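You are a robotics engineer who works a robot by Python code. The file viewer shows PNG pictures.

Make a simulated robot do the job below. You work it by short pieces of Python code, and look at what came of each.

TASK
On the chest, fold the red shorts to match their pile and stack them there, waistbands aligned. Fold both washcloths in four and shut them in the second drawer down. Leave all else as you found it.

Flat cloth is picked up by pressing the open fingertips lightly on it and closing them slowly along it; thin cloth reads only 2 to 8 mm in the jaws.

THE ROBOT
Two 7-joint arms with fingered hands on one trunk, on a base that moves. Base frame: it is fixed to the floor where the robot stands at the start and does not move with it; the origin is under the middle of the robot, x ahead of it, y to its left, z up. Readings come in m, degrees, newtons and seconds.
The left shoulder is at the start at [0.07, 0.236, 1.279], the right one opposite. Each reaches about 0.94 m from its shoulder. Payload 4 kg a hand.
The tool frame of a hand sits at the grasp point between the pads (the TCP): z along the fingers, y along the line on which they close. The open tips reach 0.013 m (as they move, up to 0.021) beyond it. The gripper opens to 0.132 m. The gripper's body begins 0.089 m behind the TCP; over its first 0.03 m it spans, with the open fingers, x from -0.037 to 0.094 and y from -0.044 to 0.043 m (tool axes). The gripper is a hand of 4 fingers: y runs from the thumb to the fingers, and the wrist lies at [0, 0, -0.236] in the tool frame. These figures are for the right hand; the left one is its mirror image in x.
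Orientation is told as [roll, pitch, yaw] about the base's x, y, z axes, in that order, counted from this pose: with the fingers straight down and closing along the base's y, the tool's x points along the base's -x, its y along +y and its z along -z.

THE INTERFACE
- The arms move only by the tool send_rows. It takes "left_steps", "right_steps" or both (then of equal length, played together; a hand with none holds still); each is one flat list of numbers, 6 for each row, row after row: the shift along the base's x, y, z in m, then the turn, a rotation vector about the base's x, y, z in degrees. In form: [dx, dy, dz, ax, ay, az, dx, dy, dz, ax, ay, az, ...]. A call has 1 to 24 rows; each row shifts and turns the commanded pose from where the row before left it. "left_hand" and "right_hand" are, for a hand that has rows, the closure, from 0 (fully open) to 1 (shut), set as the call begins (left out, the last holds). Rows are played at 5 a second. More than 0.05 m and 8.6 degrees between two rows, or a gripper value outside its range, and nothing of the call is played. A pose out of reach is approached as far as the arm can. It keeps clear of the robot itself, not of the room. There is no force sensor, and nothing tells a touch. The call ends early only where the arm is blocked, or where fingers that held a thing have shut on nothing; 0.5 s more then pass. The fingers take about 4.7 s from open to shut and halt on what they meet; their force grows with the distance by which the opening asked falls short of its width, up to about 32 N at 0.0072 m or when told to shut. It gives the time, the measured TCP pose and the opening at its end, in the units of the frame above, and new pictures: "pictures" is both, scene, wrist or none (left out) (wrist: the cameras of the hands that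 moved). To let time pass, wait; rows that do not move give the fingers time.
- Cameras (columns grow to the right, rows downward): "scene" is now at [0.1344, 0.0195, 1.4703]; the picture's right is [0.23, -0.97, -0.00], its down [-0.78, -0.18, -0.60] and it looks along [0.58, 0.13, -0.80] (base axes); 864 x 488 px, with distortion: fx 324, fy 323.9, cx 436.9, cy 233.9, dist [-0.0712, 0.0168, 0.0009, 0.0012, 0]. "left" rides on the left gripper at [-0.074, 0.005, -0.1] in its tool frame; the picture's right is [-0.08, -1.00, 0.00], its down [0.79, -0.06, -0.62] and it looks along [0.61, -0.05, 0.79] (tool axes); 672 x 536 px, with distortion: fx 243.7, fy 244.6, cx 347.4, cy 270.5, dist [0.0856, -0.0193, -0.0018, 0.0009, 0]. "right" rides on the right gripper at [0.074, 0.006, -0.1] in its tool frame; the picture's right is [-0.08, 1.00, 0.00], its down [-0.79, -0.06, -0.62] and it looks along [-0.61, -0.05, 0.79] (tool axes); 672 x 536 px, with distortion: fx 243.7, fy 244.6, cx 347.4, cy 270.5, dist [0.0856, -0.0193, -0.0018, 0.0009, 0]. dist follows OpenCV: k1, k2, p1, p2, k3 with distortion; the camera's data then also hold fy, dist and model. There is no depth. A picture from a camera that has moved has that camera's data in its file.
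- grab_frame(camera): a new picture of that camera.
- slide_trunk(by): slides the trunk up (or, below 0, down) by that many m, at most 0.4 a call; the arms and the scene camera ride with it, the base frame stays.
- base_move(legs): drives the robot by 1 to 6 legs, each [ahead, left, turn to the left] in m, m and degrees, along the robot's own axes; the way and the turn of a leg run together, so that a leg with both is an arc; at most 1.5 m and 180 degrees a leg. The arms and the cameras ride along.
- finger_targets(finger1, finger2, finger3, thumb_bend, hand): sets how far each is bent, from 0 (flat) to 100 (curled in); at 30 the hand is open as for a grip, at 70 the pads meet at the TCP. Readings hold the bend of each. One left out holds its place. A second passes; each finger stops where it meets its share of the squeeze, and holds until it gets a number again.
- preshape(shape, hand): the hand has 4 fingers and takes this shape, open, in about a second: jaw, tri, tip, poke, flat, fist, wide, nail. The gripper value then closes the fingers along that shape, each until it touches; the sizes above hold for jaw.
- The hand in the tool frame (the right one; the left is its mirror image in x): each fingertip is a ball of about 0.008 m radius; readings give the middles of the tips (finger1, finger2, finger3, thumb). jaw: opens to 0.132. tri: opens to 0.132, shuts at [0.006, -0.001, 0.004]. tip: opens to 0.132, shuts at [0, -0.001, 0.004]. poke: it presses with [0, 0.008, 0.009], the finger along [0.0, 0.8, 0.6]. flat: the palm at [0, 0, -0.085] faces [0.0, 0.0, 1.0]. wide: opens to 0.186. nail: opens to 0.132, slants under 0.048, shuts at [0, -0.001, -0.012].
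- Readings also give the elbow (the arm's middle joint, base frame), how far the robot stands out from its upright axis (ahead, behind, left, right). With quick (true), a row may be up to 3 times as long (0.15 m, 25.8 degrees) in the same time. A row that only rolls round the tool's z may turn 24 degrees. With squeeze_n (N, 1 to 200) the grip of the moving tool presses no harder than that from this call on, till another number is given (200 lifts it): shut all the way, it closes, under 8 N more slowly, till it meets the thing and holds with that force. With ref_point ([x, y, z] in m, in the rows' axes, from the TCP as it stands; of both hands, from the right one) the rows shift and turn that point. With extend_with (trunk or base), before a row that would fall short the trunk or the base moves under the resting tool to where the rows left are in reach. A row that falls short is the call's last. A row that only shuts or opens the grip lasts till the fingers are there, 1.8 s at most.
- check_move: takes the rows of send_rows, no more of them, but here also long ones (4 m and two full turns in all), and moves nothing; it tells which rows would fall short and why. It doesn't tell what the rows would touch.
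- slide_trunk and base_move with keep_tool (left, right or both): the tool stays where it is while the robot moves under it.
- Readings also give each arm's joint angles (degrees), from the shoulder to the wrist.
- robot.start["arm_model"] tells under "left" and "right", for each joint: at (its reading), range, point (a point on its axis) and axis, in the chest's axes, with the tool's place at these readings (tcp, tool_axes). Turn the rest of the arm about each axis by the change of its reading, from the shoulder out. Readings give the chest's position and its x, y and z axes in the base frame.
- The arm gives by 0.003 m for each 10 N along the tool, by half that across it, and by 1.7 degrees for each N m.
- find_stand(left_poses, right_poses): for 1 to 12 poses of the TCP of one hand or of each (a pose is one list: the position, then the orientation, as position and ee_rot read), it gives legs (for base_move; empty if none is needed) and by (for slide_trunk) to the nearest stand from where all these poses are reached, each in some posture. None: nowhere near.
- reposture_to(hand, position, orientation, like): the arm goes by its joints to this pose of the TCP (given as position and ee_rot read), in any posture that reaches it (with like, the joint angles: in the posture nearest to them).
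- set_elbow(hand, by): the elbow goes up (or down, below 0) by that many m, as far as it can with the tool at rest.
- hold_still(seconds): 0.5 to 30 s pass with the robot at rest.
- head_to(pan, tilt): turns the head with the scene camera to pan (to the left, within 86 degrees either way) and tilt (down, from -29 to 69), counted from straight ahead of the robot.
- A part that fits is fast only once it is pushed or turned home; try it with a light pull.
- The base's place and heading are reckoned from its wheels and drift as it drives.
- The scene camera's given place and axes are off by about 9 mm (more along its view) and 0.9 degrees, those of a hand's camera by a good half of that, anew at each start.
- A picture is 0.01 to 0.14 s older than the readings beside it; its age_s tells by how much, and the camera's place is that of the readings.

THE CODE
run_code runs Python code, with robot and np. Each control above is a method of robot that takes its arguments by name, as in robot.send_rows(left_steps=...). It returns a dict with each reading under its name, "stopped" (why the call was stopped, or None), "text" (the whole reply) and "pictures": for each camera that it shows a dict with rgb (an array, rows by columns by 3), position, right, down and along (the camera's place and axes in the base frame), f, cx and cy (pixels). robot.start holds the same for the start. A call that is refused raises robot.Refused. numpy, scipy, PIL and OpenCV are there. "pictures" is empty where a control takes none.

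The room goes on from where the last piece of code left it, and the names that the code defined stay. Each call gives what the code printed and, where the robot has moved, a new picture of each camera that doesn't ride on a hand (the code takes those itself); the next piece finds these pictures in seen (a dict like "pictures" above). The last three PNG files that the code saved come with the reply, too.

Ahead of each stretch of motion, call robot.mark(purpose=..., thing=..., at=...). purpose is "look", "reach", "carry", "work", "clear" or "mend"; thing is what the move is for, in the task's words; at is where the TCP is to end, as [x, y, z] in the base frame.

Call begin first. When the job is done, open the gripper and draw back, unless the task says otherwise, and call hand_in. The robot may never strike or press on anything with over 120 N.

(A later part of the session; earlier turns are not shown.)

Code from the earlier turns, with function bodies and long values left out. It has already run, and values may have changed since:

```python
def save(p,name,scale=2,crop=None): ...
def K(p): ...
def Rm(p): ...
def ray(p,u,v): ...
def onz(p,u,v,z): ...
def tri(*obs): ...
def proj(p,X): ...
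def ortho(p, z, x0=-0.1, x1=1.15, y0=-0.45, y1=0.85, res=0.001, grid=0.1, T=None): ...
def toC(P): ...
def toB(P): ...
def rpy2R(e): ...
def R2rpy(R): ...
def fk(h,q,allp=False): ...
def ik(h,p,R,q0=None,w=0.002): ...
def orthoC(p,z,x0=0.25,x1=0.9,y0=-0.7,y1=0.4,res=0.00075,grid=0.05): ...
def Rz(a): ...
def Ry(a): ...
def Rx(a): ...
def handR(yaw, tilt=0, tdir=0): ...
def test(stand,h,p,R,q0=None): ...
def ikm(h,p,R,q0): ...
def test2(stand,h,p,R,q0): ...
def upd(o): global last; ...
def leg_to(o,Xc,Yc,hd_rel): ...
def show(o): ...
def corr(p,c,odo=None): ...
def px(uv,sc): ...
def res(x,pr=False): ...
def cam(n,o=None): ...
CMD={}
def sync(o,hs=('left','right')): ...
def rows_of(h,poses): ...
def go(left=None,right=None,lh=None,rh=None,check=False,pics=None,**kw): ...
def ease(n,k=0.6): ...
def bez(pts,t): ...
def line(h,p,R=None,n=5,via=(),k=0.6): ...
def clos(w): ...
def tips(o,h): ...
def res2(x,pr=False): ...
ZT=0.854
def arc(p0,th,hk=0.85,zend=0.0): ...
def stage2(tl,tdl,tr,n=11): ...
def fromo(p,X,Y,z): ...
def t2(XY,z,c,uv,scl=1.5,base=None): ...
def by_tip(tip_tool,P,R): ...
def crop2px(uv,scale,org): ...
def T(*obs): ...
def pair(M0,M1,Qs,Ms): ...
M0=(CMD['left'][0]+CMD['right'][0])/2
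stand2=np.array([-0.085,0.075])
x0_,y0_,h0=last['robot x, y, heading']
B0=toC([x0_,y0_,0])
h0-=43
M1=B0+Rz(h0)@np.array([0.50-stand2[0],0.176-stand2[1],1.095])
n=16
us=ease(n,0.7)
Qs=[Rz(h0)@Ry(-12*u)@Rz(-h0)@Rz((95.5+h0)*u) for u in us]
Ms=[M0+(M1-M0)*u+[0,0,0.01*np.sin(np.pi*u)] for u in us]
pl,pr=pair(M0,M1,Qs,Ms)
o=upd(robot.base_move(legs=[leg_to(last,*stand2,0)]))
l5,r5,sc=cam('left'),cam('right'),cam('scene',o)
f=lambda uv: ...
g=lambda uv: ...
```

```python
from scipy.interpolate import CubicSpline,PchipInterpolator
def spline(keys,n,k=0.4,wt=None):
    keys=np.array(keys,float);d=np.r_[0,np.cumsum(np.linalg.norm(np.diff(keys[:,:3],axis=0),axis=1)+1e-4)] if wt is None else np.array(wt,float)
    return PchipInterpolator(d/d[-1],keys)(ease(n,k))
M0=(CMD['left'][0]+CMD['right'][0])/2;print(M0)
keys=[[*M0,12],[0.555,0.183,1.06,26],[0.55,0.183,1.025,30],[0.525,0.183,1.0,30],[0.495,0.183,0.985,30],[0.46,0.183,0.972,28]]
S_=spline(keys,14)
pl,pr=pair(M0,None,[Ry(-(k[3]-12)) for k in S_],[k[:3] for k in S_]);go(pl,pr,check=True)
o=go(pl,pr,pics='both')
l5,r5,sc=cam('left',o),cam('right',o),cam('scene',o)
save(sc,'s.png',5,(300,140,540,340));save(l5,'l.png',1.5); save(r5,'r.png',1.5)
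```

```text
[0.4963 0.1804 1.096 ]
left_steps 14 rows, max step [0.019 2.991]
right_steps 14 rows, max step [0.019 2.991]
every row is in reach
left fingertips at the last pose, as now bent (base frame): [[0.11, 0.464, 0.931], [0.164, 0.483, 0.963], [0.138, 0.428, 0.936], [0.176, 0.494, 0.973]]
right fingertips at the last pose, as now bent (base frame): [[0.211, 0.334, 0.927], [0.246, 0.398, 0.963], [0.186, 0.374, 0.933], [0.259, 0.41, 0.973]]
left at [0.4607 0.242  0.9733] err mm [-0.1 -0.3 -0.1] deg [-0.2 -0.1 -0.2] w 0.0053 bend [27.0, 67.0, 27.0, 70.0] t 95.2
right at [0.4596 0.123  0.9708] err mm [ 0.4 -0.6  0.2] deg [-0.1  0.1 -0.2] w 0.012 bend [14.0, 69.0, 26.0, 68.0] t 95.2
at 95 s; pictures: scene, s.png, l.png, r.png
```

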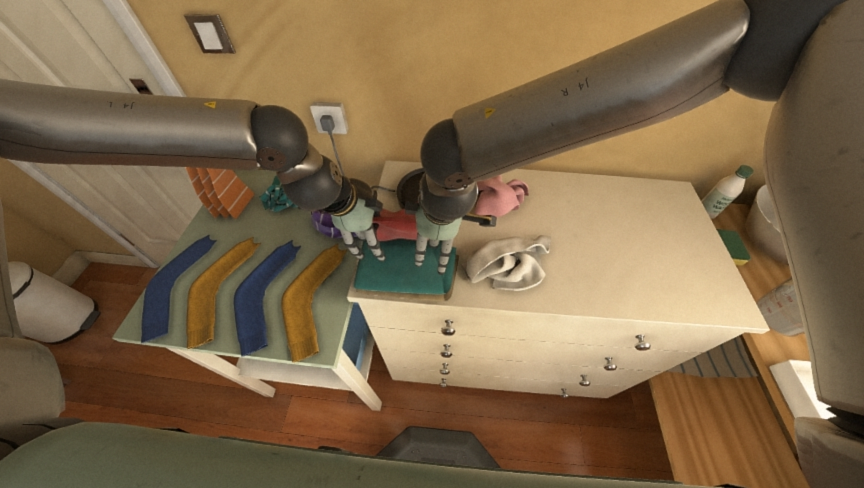

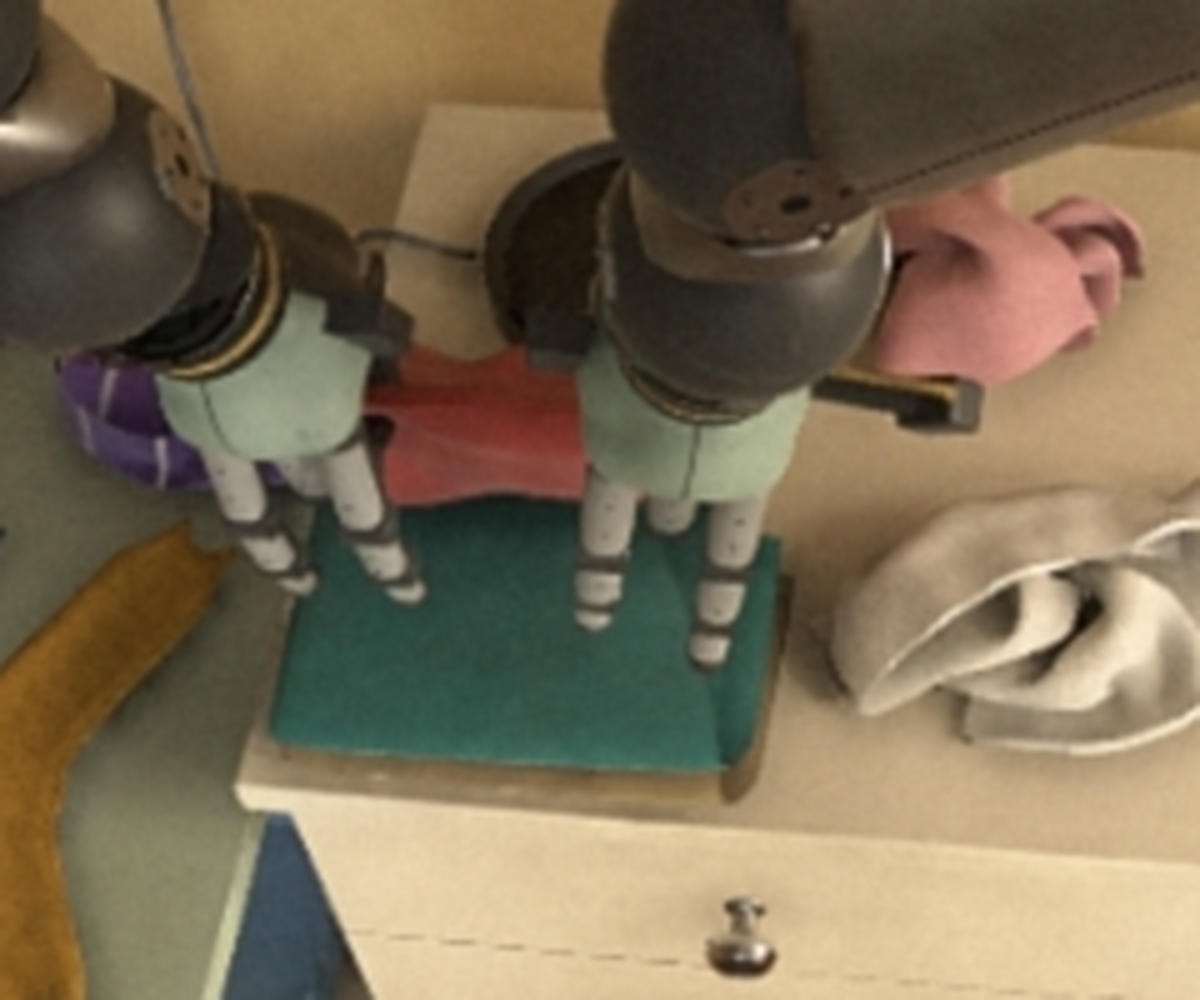

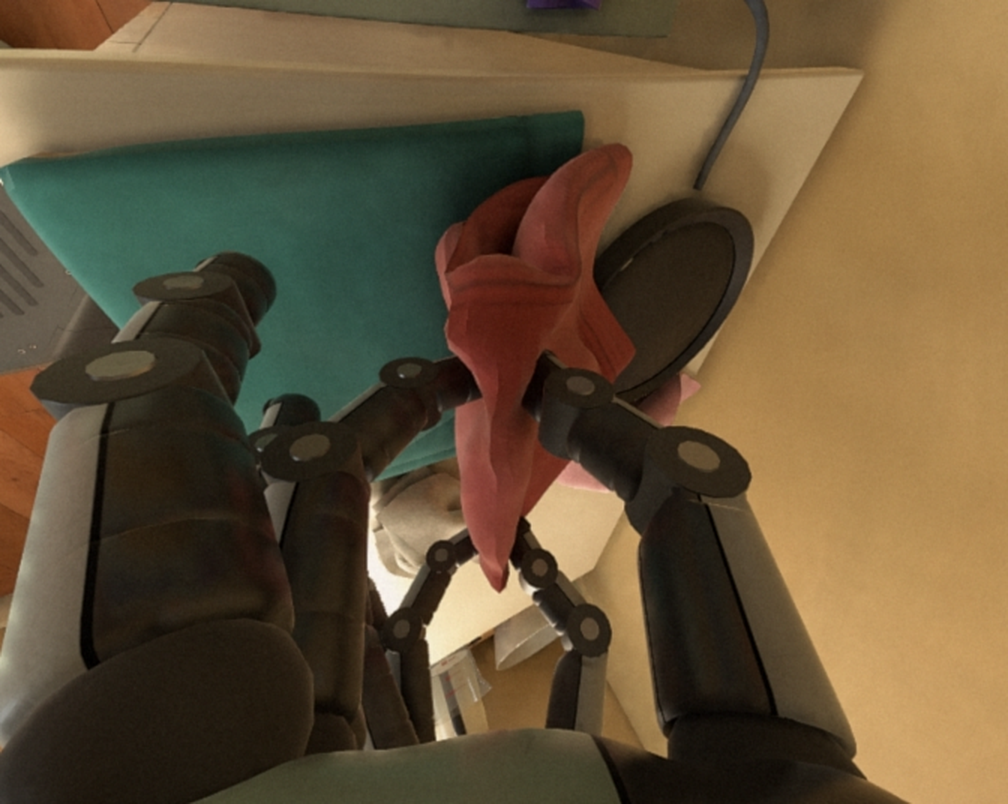

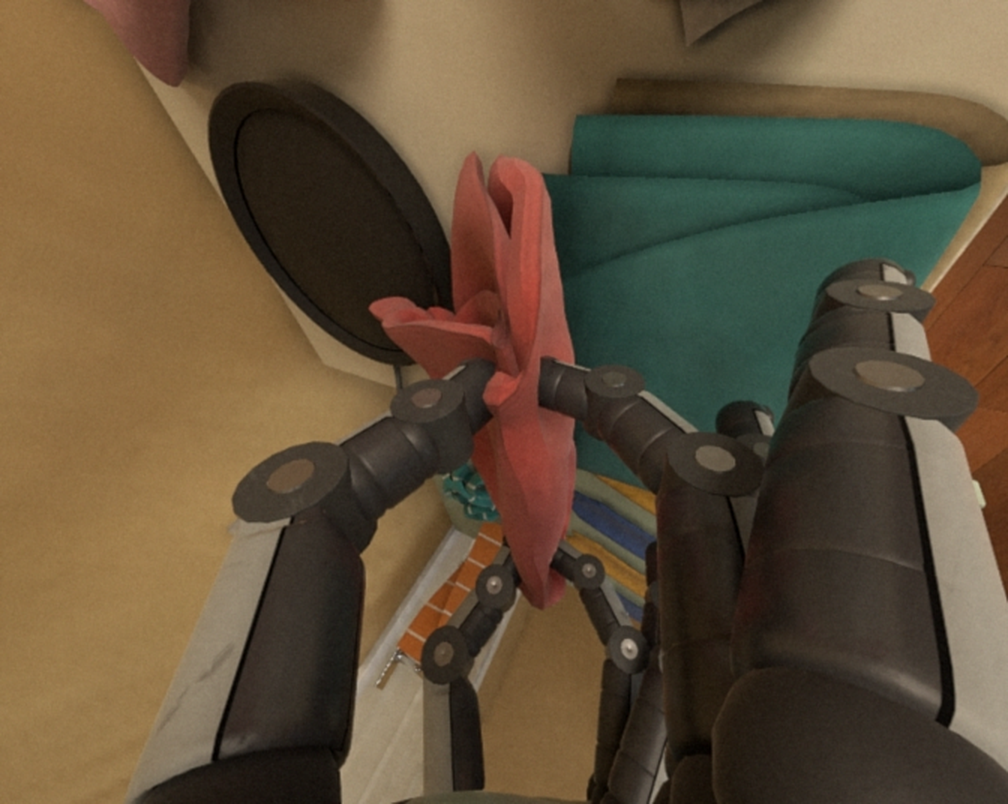

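```python
M0=(CMD['left'][0]+CMD['right'][0])/2
keys=[[*M0,28],[0.432,0.187,0.953,27],[0.406,0.190,0.933,28],[0.388,0.191,0.916,34],[0.377,0.191,0.905,40]]
S_=spline(keys,10,0.7)
pl,pr=pair(M0,None,[Ry(-(k[3]-28)) for k in S_],[k[:3] for k in S_]);go(pl,pr,check=True)
for a,b in zip(pl,pr):
    print((a[0]+np.array(last['left_fingertips'])[[0,2]]@a[1].T).round(3).tolist(),(b[0]+np.array(last['right_fingertips'])[[0,2]]@b[1].T).round(3).tolist())
```

```text
left_steps 10 rows, max step [0.015 3.576]
right_steps 10 rows, max step [0.015 3.576]
every row is in reach
left fingertips at the last pose, as now bent (base frame): [[0.051, 0.42, 0.851], [0.1, 0.434, 0.894], [0.078, 0.383, 0.855], [0.11, 0.443, 0.907]]
right fingertips at the last pose, as now bent (base frame): [[0.153, 0.291, 0.844], [0.181, 0.348, 0.893], [0.127, 0.33, 0.853], [0.193, 0.359, 0.908]]
[[0.391, 0.266, 0.929], [0.388, 0.221, 0.933]] [[0.378, 0.102, 0.925], [0.387, 0.148, 0.931]]
[[0.384, 0.267, 0.924], [0.38, 0.222, 0.929]] [[0.37, 0.103, 0.921], [0.379, 0.149, 0.927]]
[[0.374, 0.268, 0.918], [0.371, 0.224, 0.923]] [[0.361, 0.104, 0.915], [0.37, 0.151, 0.921]]
[[0.363, 0.27, 0.91], [0.359, 0.225, 0.915]] [[0.35, 0.105, 0.907], [0.359, 0.152, 0.913]]
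[[0.352, 0.271, 0.901], [0.348, 0.227, 0.906]] [[0.338, 0.107, 0.897], [0.347, 0.154, 0.904]]
[[0.341, 0.272, 0.891], [0.337, 0.228, 0.896]] [[0.327, 0.108, 0.887], [0.336, 0.155, 0.894]]
[[0.333, 0.273, 0.878], [0.329, 0.229, 0.883]] [[0.32, 0.109, 0.874], [0.328, 0.155, 0.881]]
[[0.328, 0.273, 0.866], [0.323, 0.229, 0.871]] [[0.314, 0.109, 0.861], [0.323, 0.156, 0.869]]
[[0.324, 0.273, 0.857], [0.32, 0.229, 0.861]] [[0.312, 0.109, 0.851], [0.319, 0.156, 0.859]]
[[0.323, 0.273, 0.852], [0.318, 0.229, 0.855]] [[0.31, 0.109, 0.845], [0.318, 0.156, 0.853]]
at 95 s; pictures: scene
```

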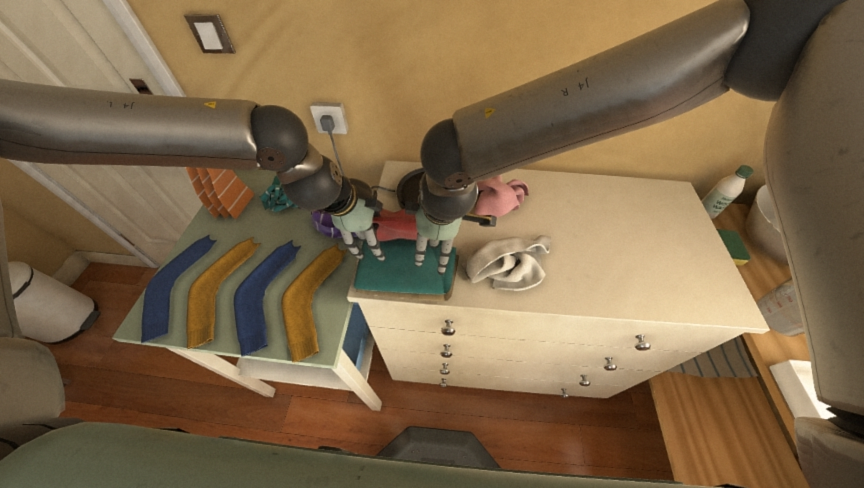

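```python
o=go(pl,pr,pics='both');show(o)
l5,r5,sc=cam('left',o),cam('right',o),cam('scene',o)
save(sc,'s.png',5,(300,170,540,370));save(l5,'l.png',1.5); save(r5,'r.png',1.5)
```

```text
left at [0.3779 0.2494 0.9074] err mm [ 0.4 -1.   0.9] deg [-0.2  0.   0.1] w 0.0053 bend [27.0, 67.0, 27.0, 70.0] t 97.7
right at [0.3769 0.1308 0.9036] err mm [ 0.4 -0.8  0.1] deg [-0.2 -0.   0. ] w 0.0118 bend [14.0, 69.0, 26.0, 68.0] t 97.7
left C [0.3779 0.2494 0.9074] rpyC [-40.3   5.9  84.6] w 0.0053 bend [27.0, 67.0, 27.0, 70.0] q [90.8, 55.0, -122.7, 138.2, -37.0, -57.5, -36.0]
right C [0.3769 0.1308 0.9036] rpyC [-40.3  -6.2  94.8] w 0.0118 bend [14.0, 69.0, 26.0, 68.0] q [103.1, -10.4, -125.0, 117.6, -69.0, -42.0, 37.8]
t 97.7 base C [-0.0875  0.0713] 0.4 chest z 1.2775
at 98 s; pictures: scene, s.png, l.png, r.png
```

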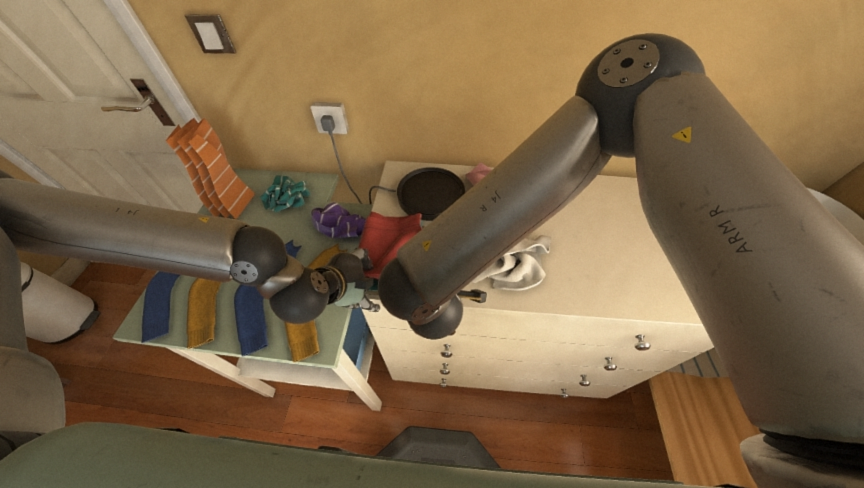

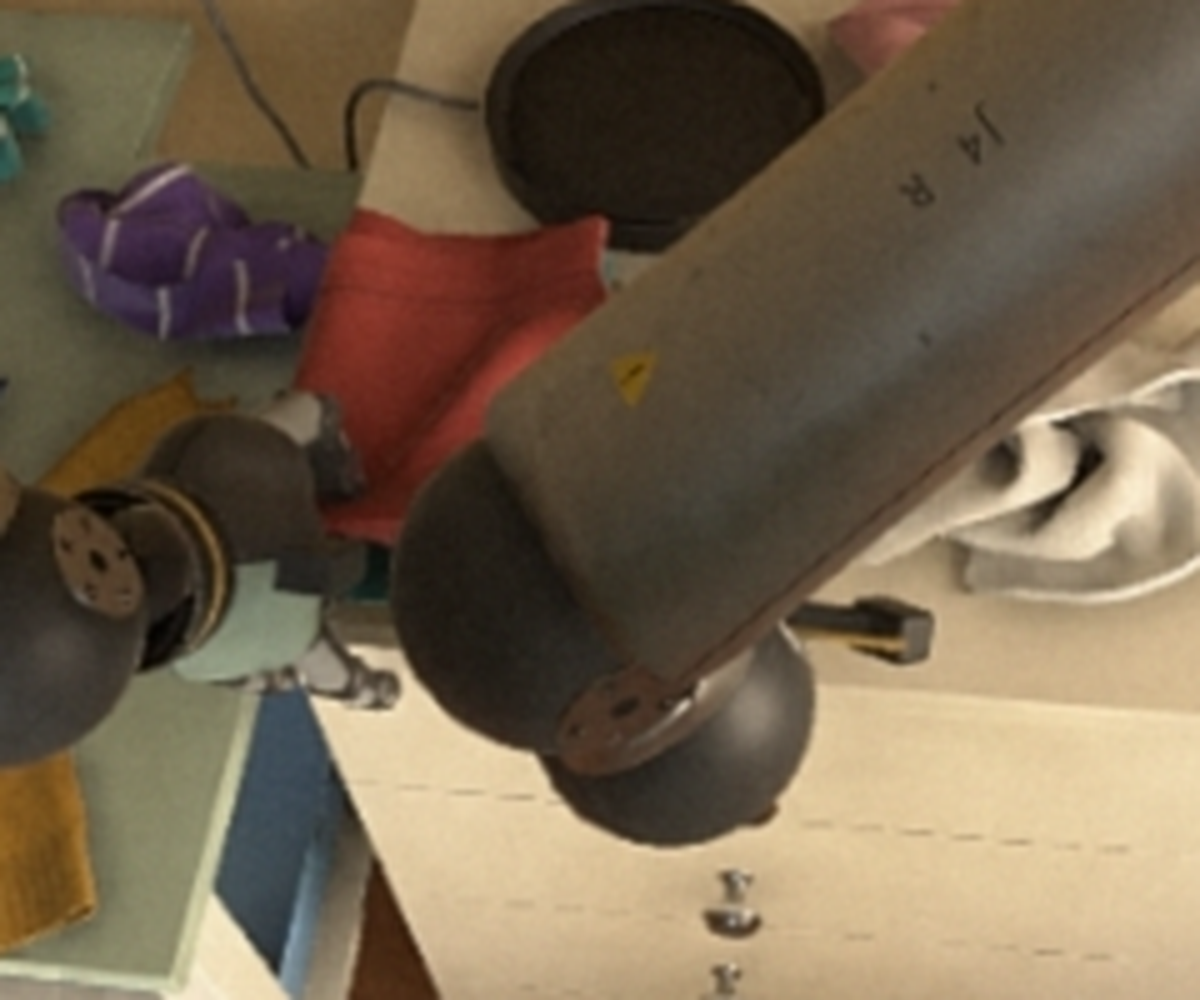

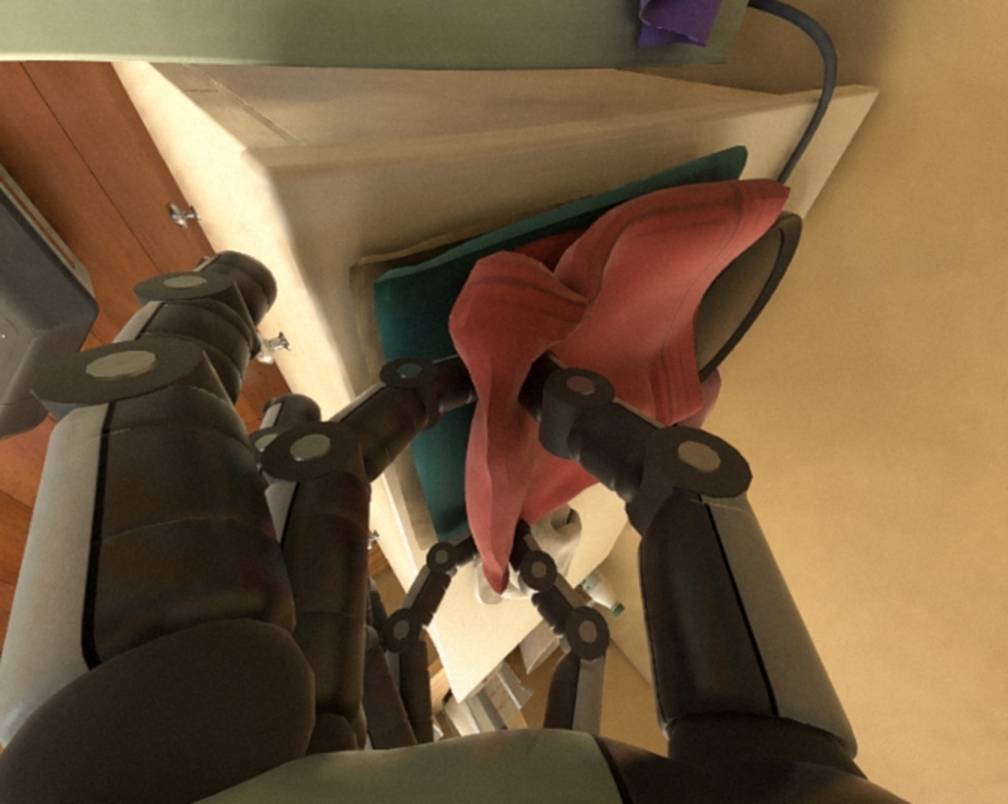

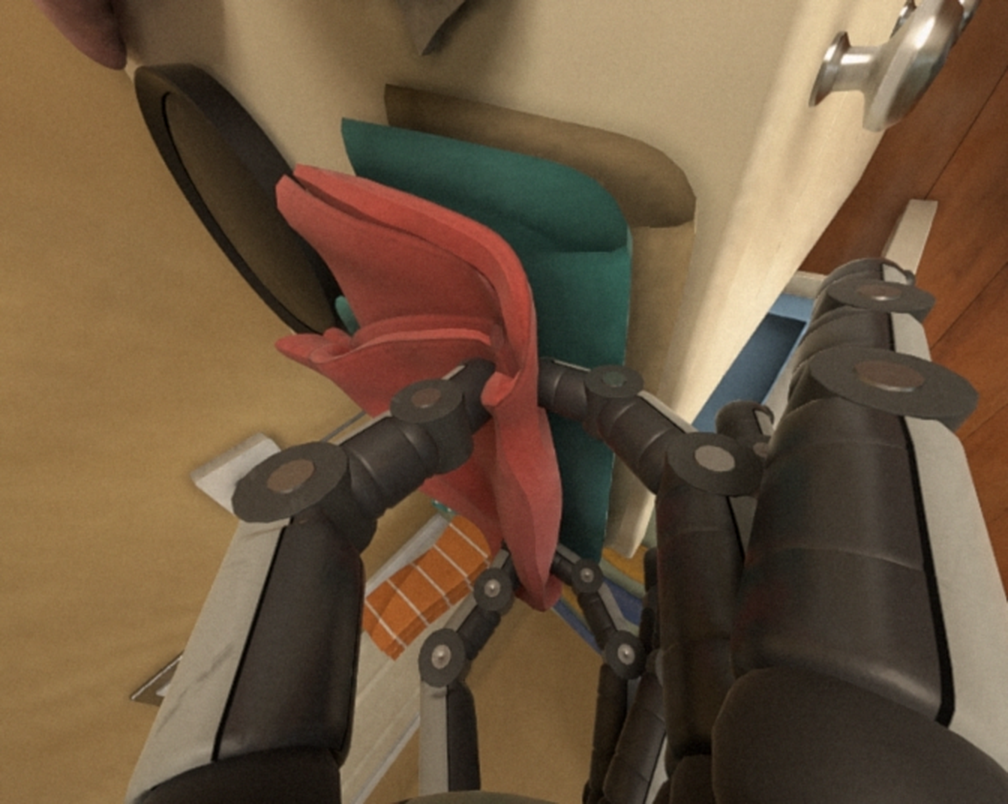

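```python
M0=(CMD['left'][0]+CMD['right'][0])/2
keys=[[*M0,40],[0.374,0.191,0.908,40],[0.355,0.191,0.915,38],[0.33,0.191,0.925,32],[0.315,0.191,0.96,20]]
S_=PchipInterpolator([0,2,4.5,7,10],np.array(keys))(np.arange(1,11))
pl,pr=pair(M0,None,[Ry(-(k[3]-40)) for k in S_],[k[:3] for k in S_]);go(pl,pr,check=True)
robot.mark(purpose='clear',thing='the red shorts',at=list(toB(pr[-1][0])))
o=go(pl,pr,lh=clos(0.05),rh=clos(0.05),pics='both');show(o)
l5,r5,sc=cam('left',o),cam('right',o),cam('scene',o)
save(sc,'s.png',5,(300,170,540,370));save(l5,'l.png',1.5); save(r5,'r.png',1.5)
```

```text
left_steps 10 rows, max step [0.015 4.615]
right_steps 10 rows, max step [0.015 4.615]
left hand would fall short: row 7, 8, 9 (row 7: joint 4 at its end (1 is at the shoulder); short by 0.009 m and 3.0 degrees; the last pose is in reach with the trunk moved by 0.05 m; with extend_with the robot looks for a place from which the rows are in reach)
left fingertips at the last pose, as now bent (base frame): [[-0.005, 0.368, 0.928], [0.052, 0.389, 0.953], [0.023, 0.332, 0.933], [0.065, 0.401, 0.96]]
right fingertips at the last pose, as now bent (base frame): [[0.095, 0.237, 0.926], [0.133, 0.304, 0.952], [0.071, 0.278, 0.931], [0.148, 0.317, 0.96]]
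left at [0.3387 0.2498 0.9218] err mm [ 22.7  -0.6 -39.5] deg [ -0.1 -14.5  -0.1] w 0.0506 bend [1.0, 55.0, 1.0, 55.0] t 99.6
right at [0.3292 0.1312 0.9235] err mm [ 15.3  -0.5 -35.2] deg [ -0.2 -12.3   0.1] w 0.051 bend [1.0, 55.0, 1.0, 54.0] t 99.6
left C [0.3387 0.2498 0.9218] rpyC [-34.8   6.3  84.9] w 0.0506 bend [1.0, 55.0, 1.0, 55.0] q [92.3, 53.3, -116.9, 144.2, -57.8, -52.5, -15.4]
right C [0.3292 0.1312 0.9235] rpyC [-32.5  -6.8  94. ] w 0.051 bend [1.0, 55.0, 1.0, 54.0] q [105.6, -8.2, -118.1, 124.0, -71.4, -33.2, 40.6]
t 99.6 base C [-0.0875  0.0713] 0.4 chest z 1.2776
at 100 s; pictures: scene, s.png, l.png, r.png
```

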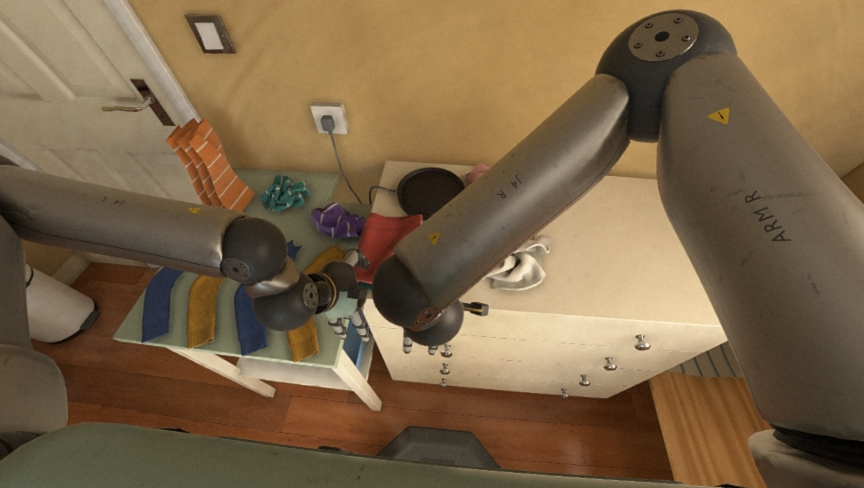

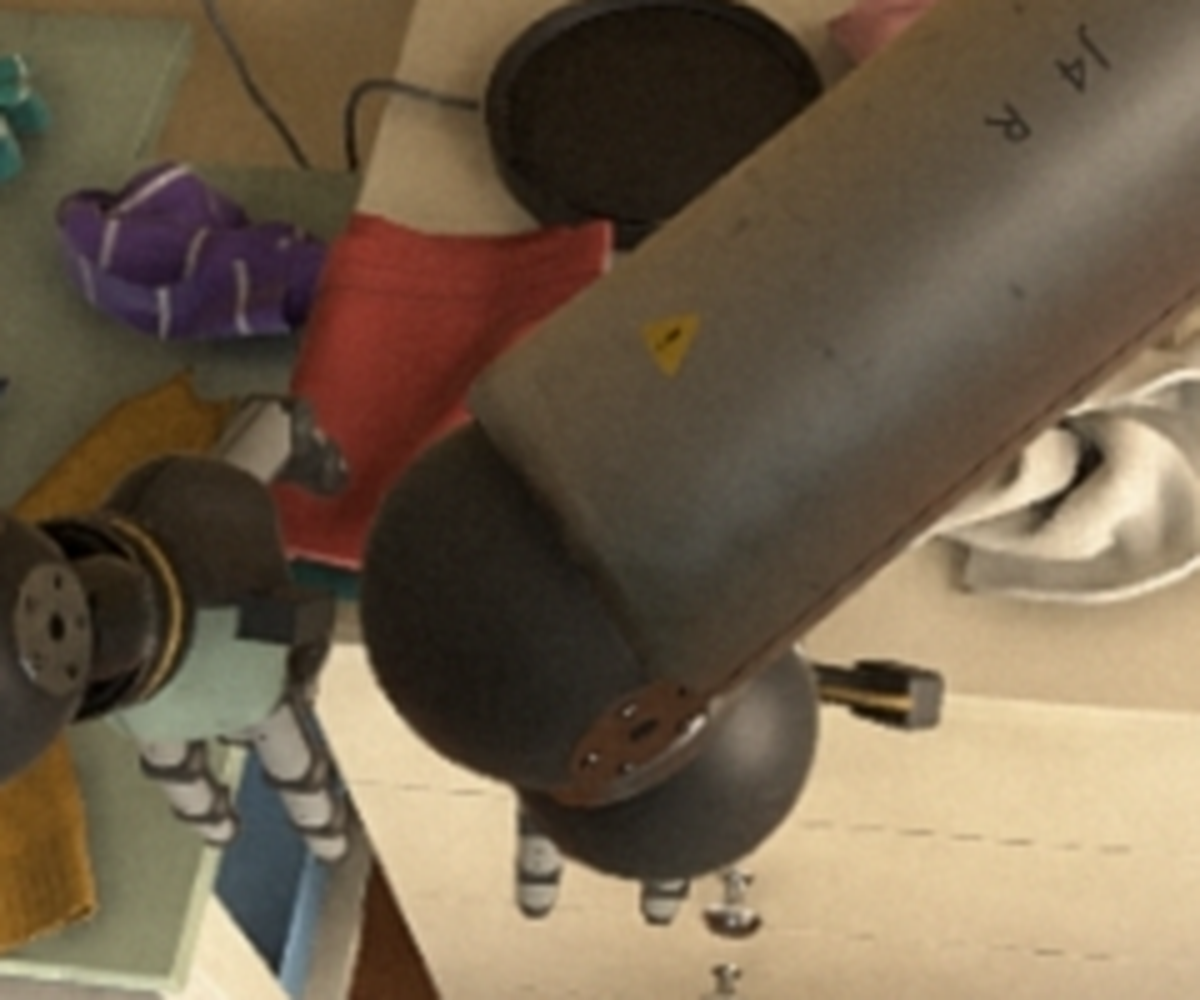

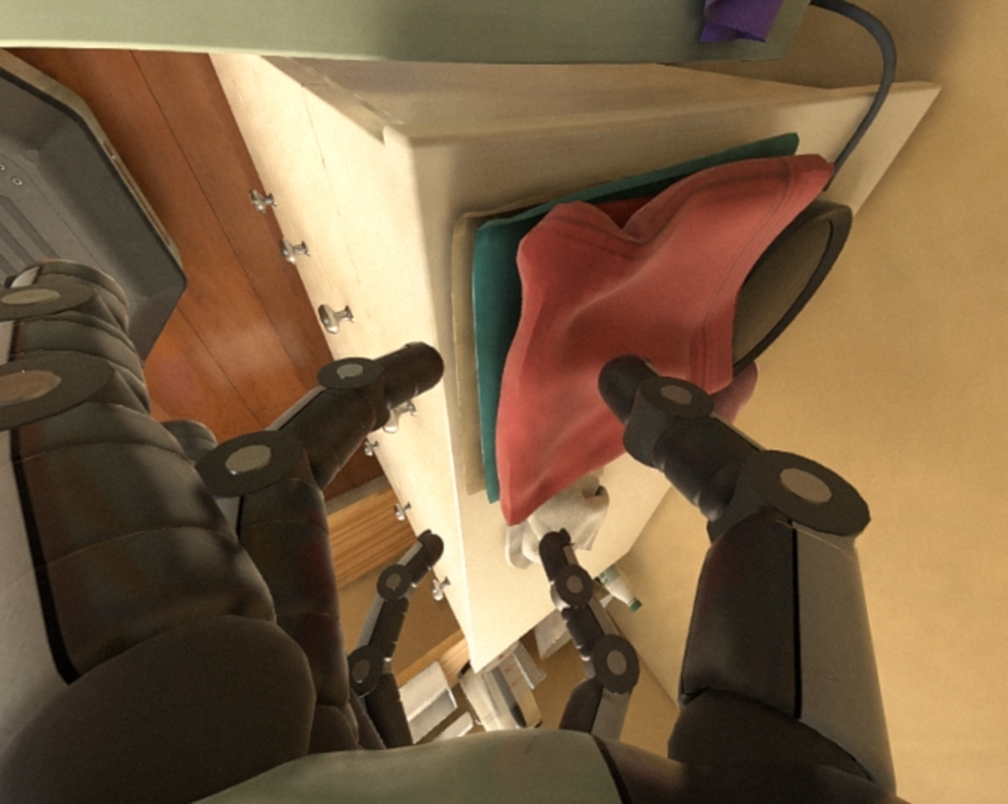

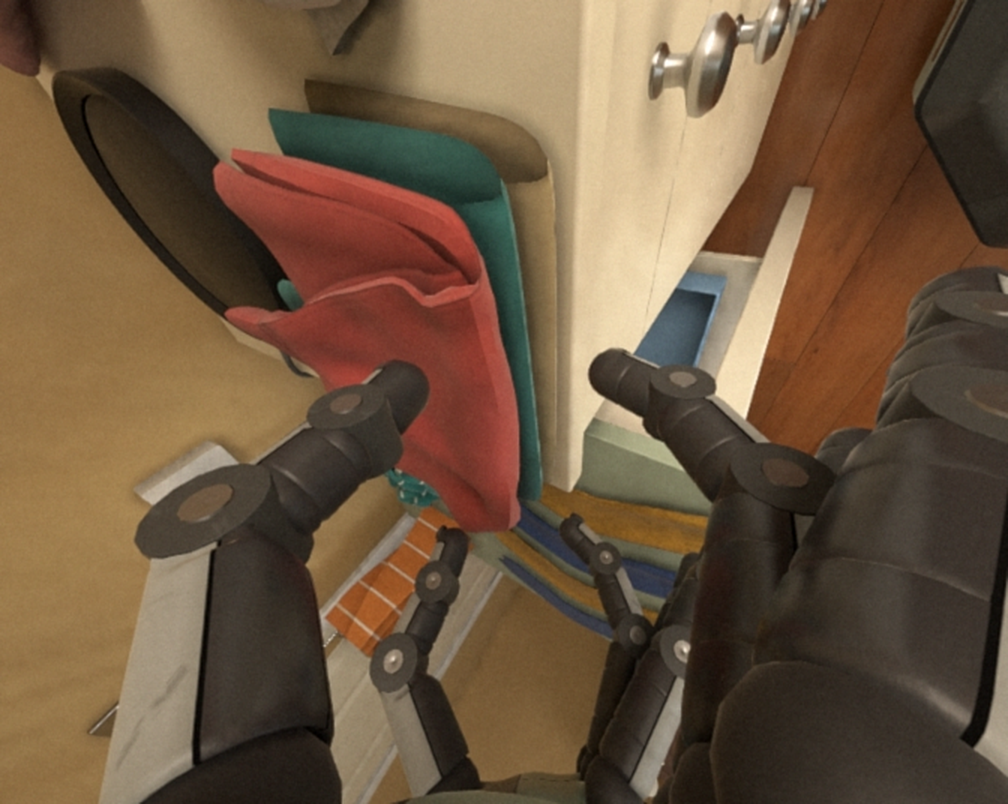

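```python
sync(last)
_go=go
def go(left=None,right=None,lh=None,rh=None,check=False,pics=None,force=False,**kw):
    if check: return _go(left,right,check=True)
    a={}
    if left is not None: a['left_steps']=rows_of('left',left)
    if right is not None: a['right_steps']=rows_of('right',right)
    t=robot.check_move(**a)['text']
    if not t.startswith('every') and not force: raise Exception(t)
    return _go(left,right,lh,rh,False,pics,**kw)
tL=np.array([0.44,0.31,1.08]);tR=np.array([0.46,-0.10,1.08])
pl=line('left',tL,handR(90,0),12,via=[[0.36,0.26,1.0]]);pr=line('right',tR,handR(90,0),12,via=[[0.33,0.11,1.04]])
robot.mark(purpose='clear',thing='the red shorts',at=list(toB(tR)))
o=go(pl,pr,pics='both');show(o)
l5,r5,sc=cam('left',o),cam('right',o),cam('scene',o)
save(sc,'s.png',6,(330,150,570,320));save(l5,'l.png',1.5); save(r5,'r.png',1.5)
```

```text
left at [0.4408 0.3094 1.0798] err mm [ 0.8 -0.6 -0.2] deg [ 0.4 -0.4 -0.2] w 0.0506 bend [1.0, 55.0, 1.0, 55.0] t 103.1
right at [ 0.4616 -0.101   1.0793] err mm [ 1.6 -1.  -0.7] deg [ 0.1 -0.  -0.4] w 0.051 bend [1.0, 55.0, 1.0, 54.0] t 103.1
left C [0.4408 0.3094 1.0798] rpyC [-0.4 -0.4 89.8] w 0.0506 bend [1.0, 55.0, 1.0, 55.0] q [127.4, 37.6, -122.6, 104.6, -75.1, 25.1, -28.6]
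right C [ 0.4616 -0.101   1.0793] rpyC [ 0.  -0.1 89.6] w 0.051 bend [1.0, 55.0, 1.0, 54.0] q [124.6, 29.3, -120.4, 99.1, -73.2, 27.4, -23.3]
t 103.1 base C [-0.0875  0.0713] 0.4 chest z 1.2769
at 103 s; pictures: scene, s.png, l.png, r.png
```

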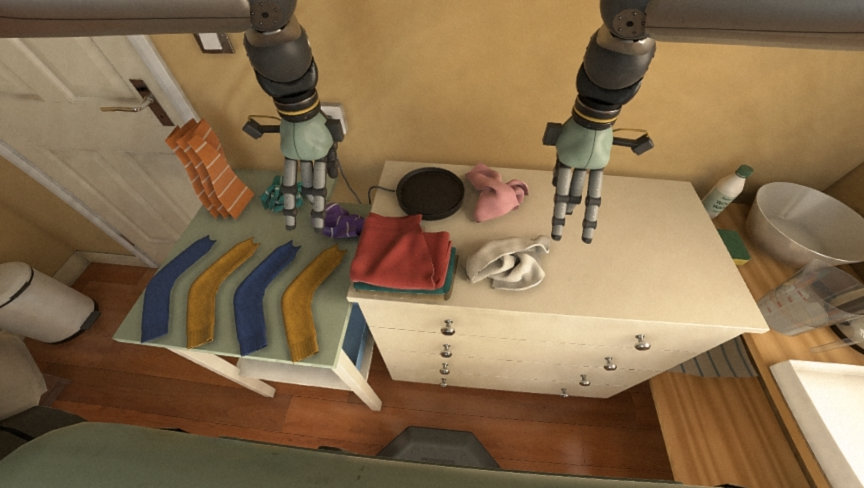

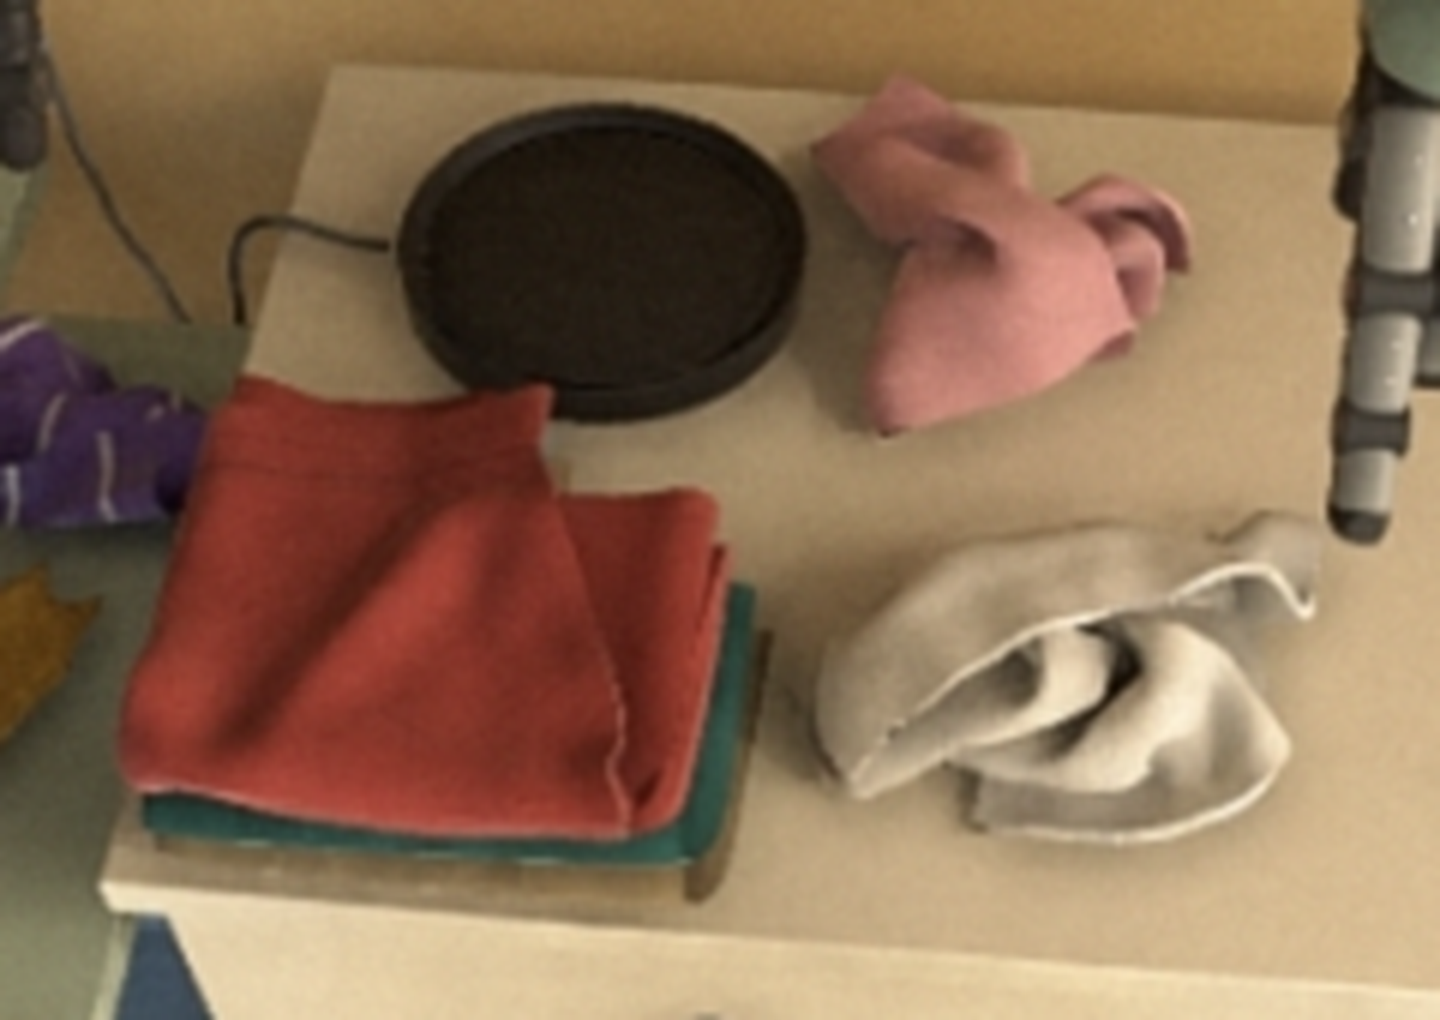

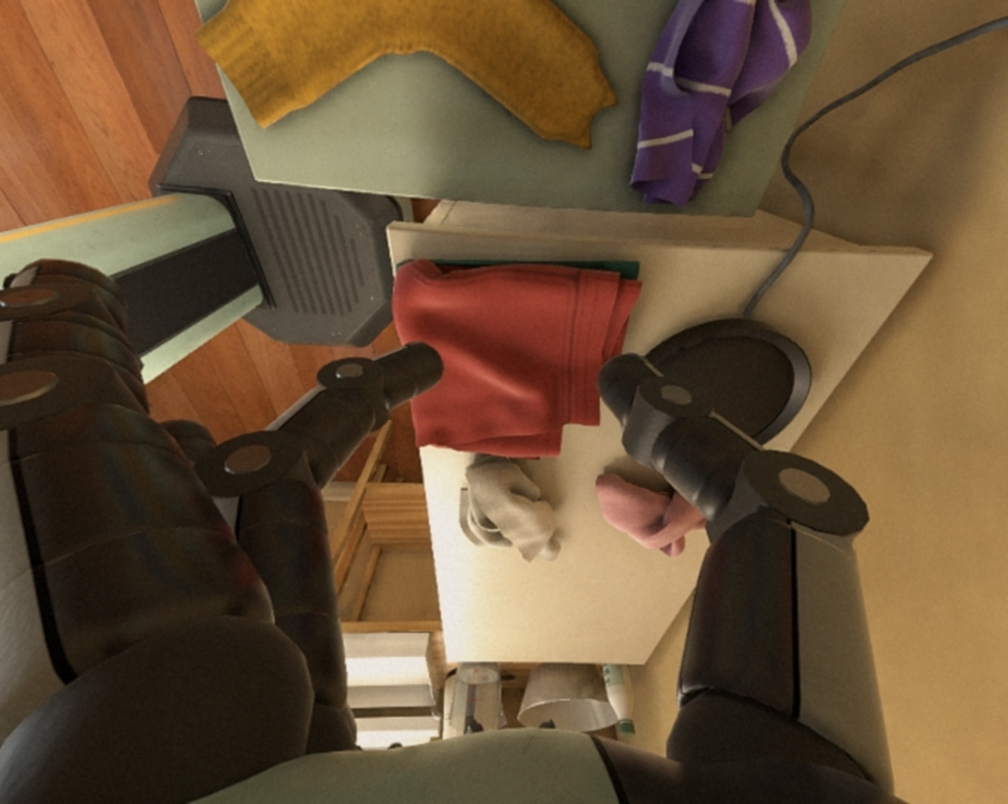

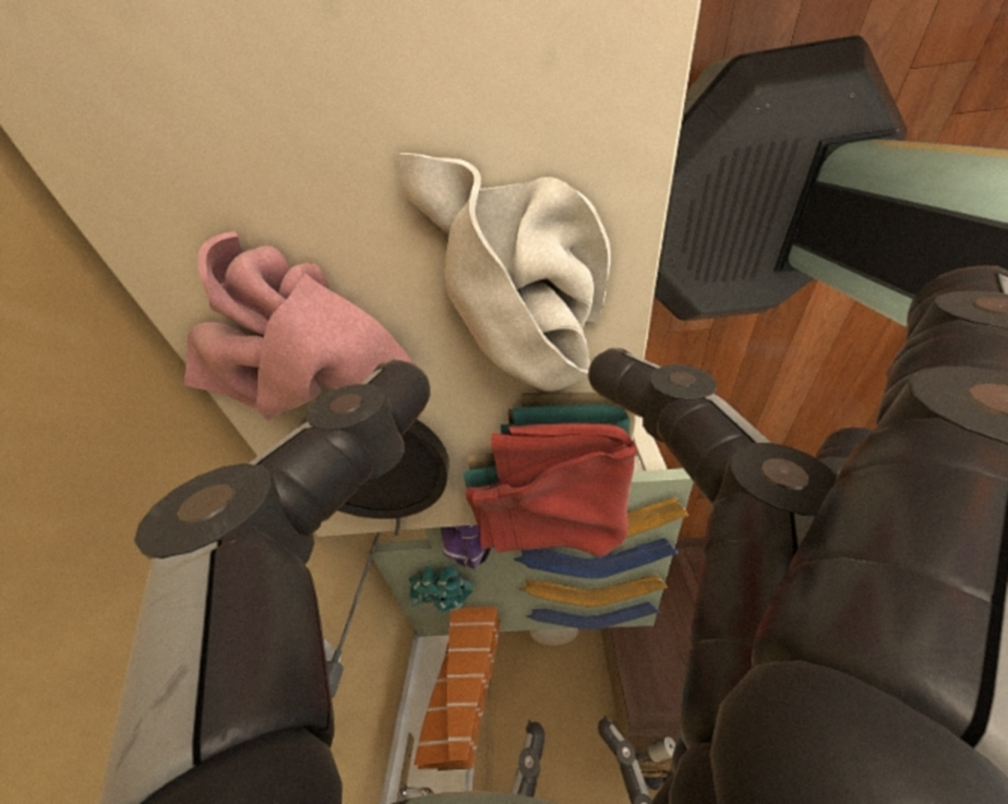

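```python
save(r5,'a.png',7,(255,85,425,275));save(r5,'b.png',7,(110,140,290,290));save(sc,'c.png',10,(455,155,565,300))
r6,l6,s6=r5,l5,sc
```

```text
at 103 s; pictures: a.png, b.png, c.png
```

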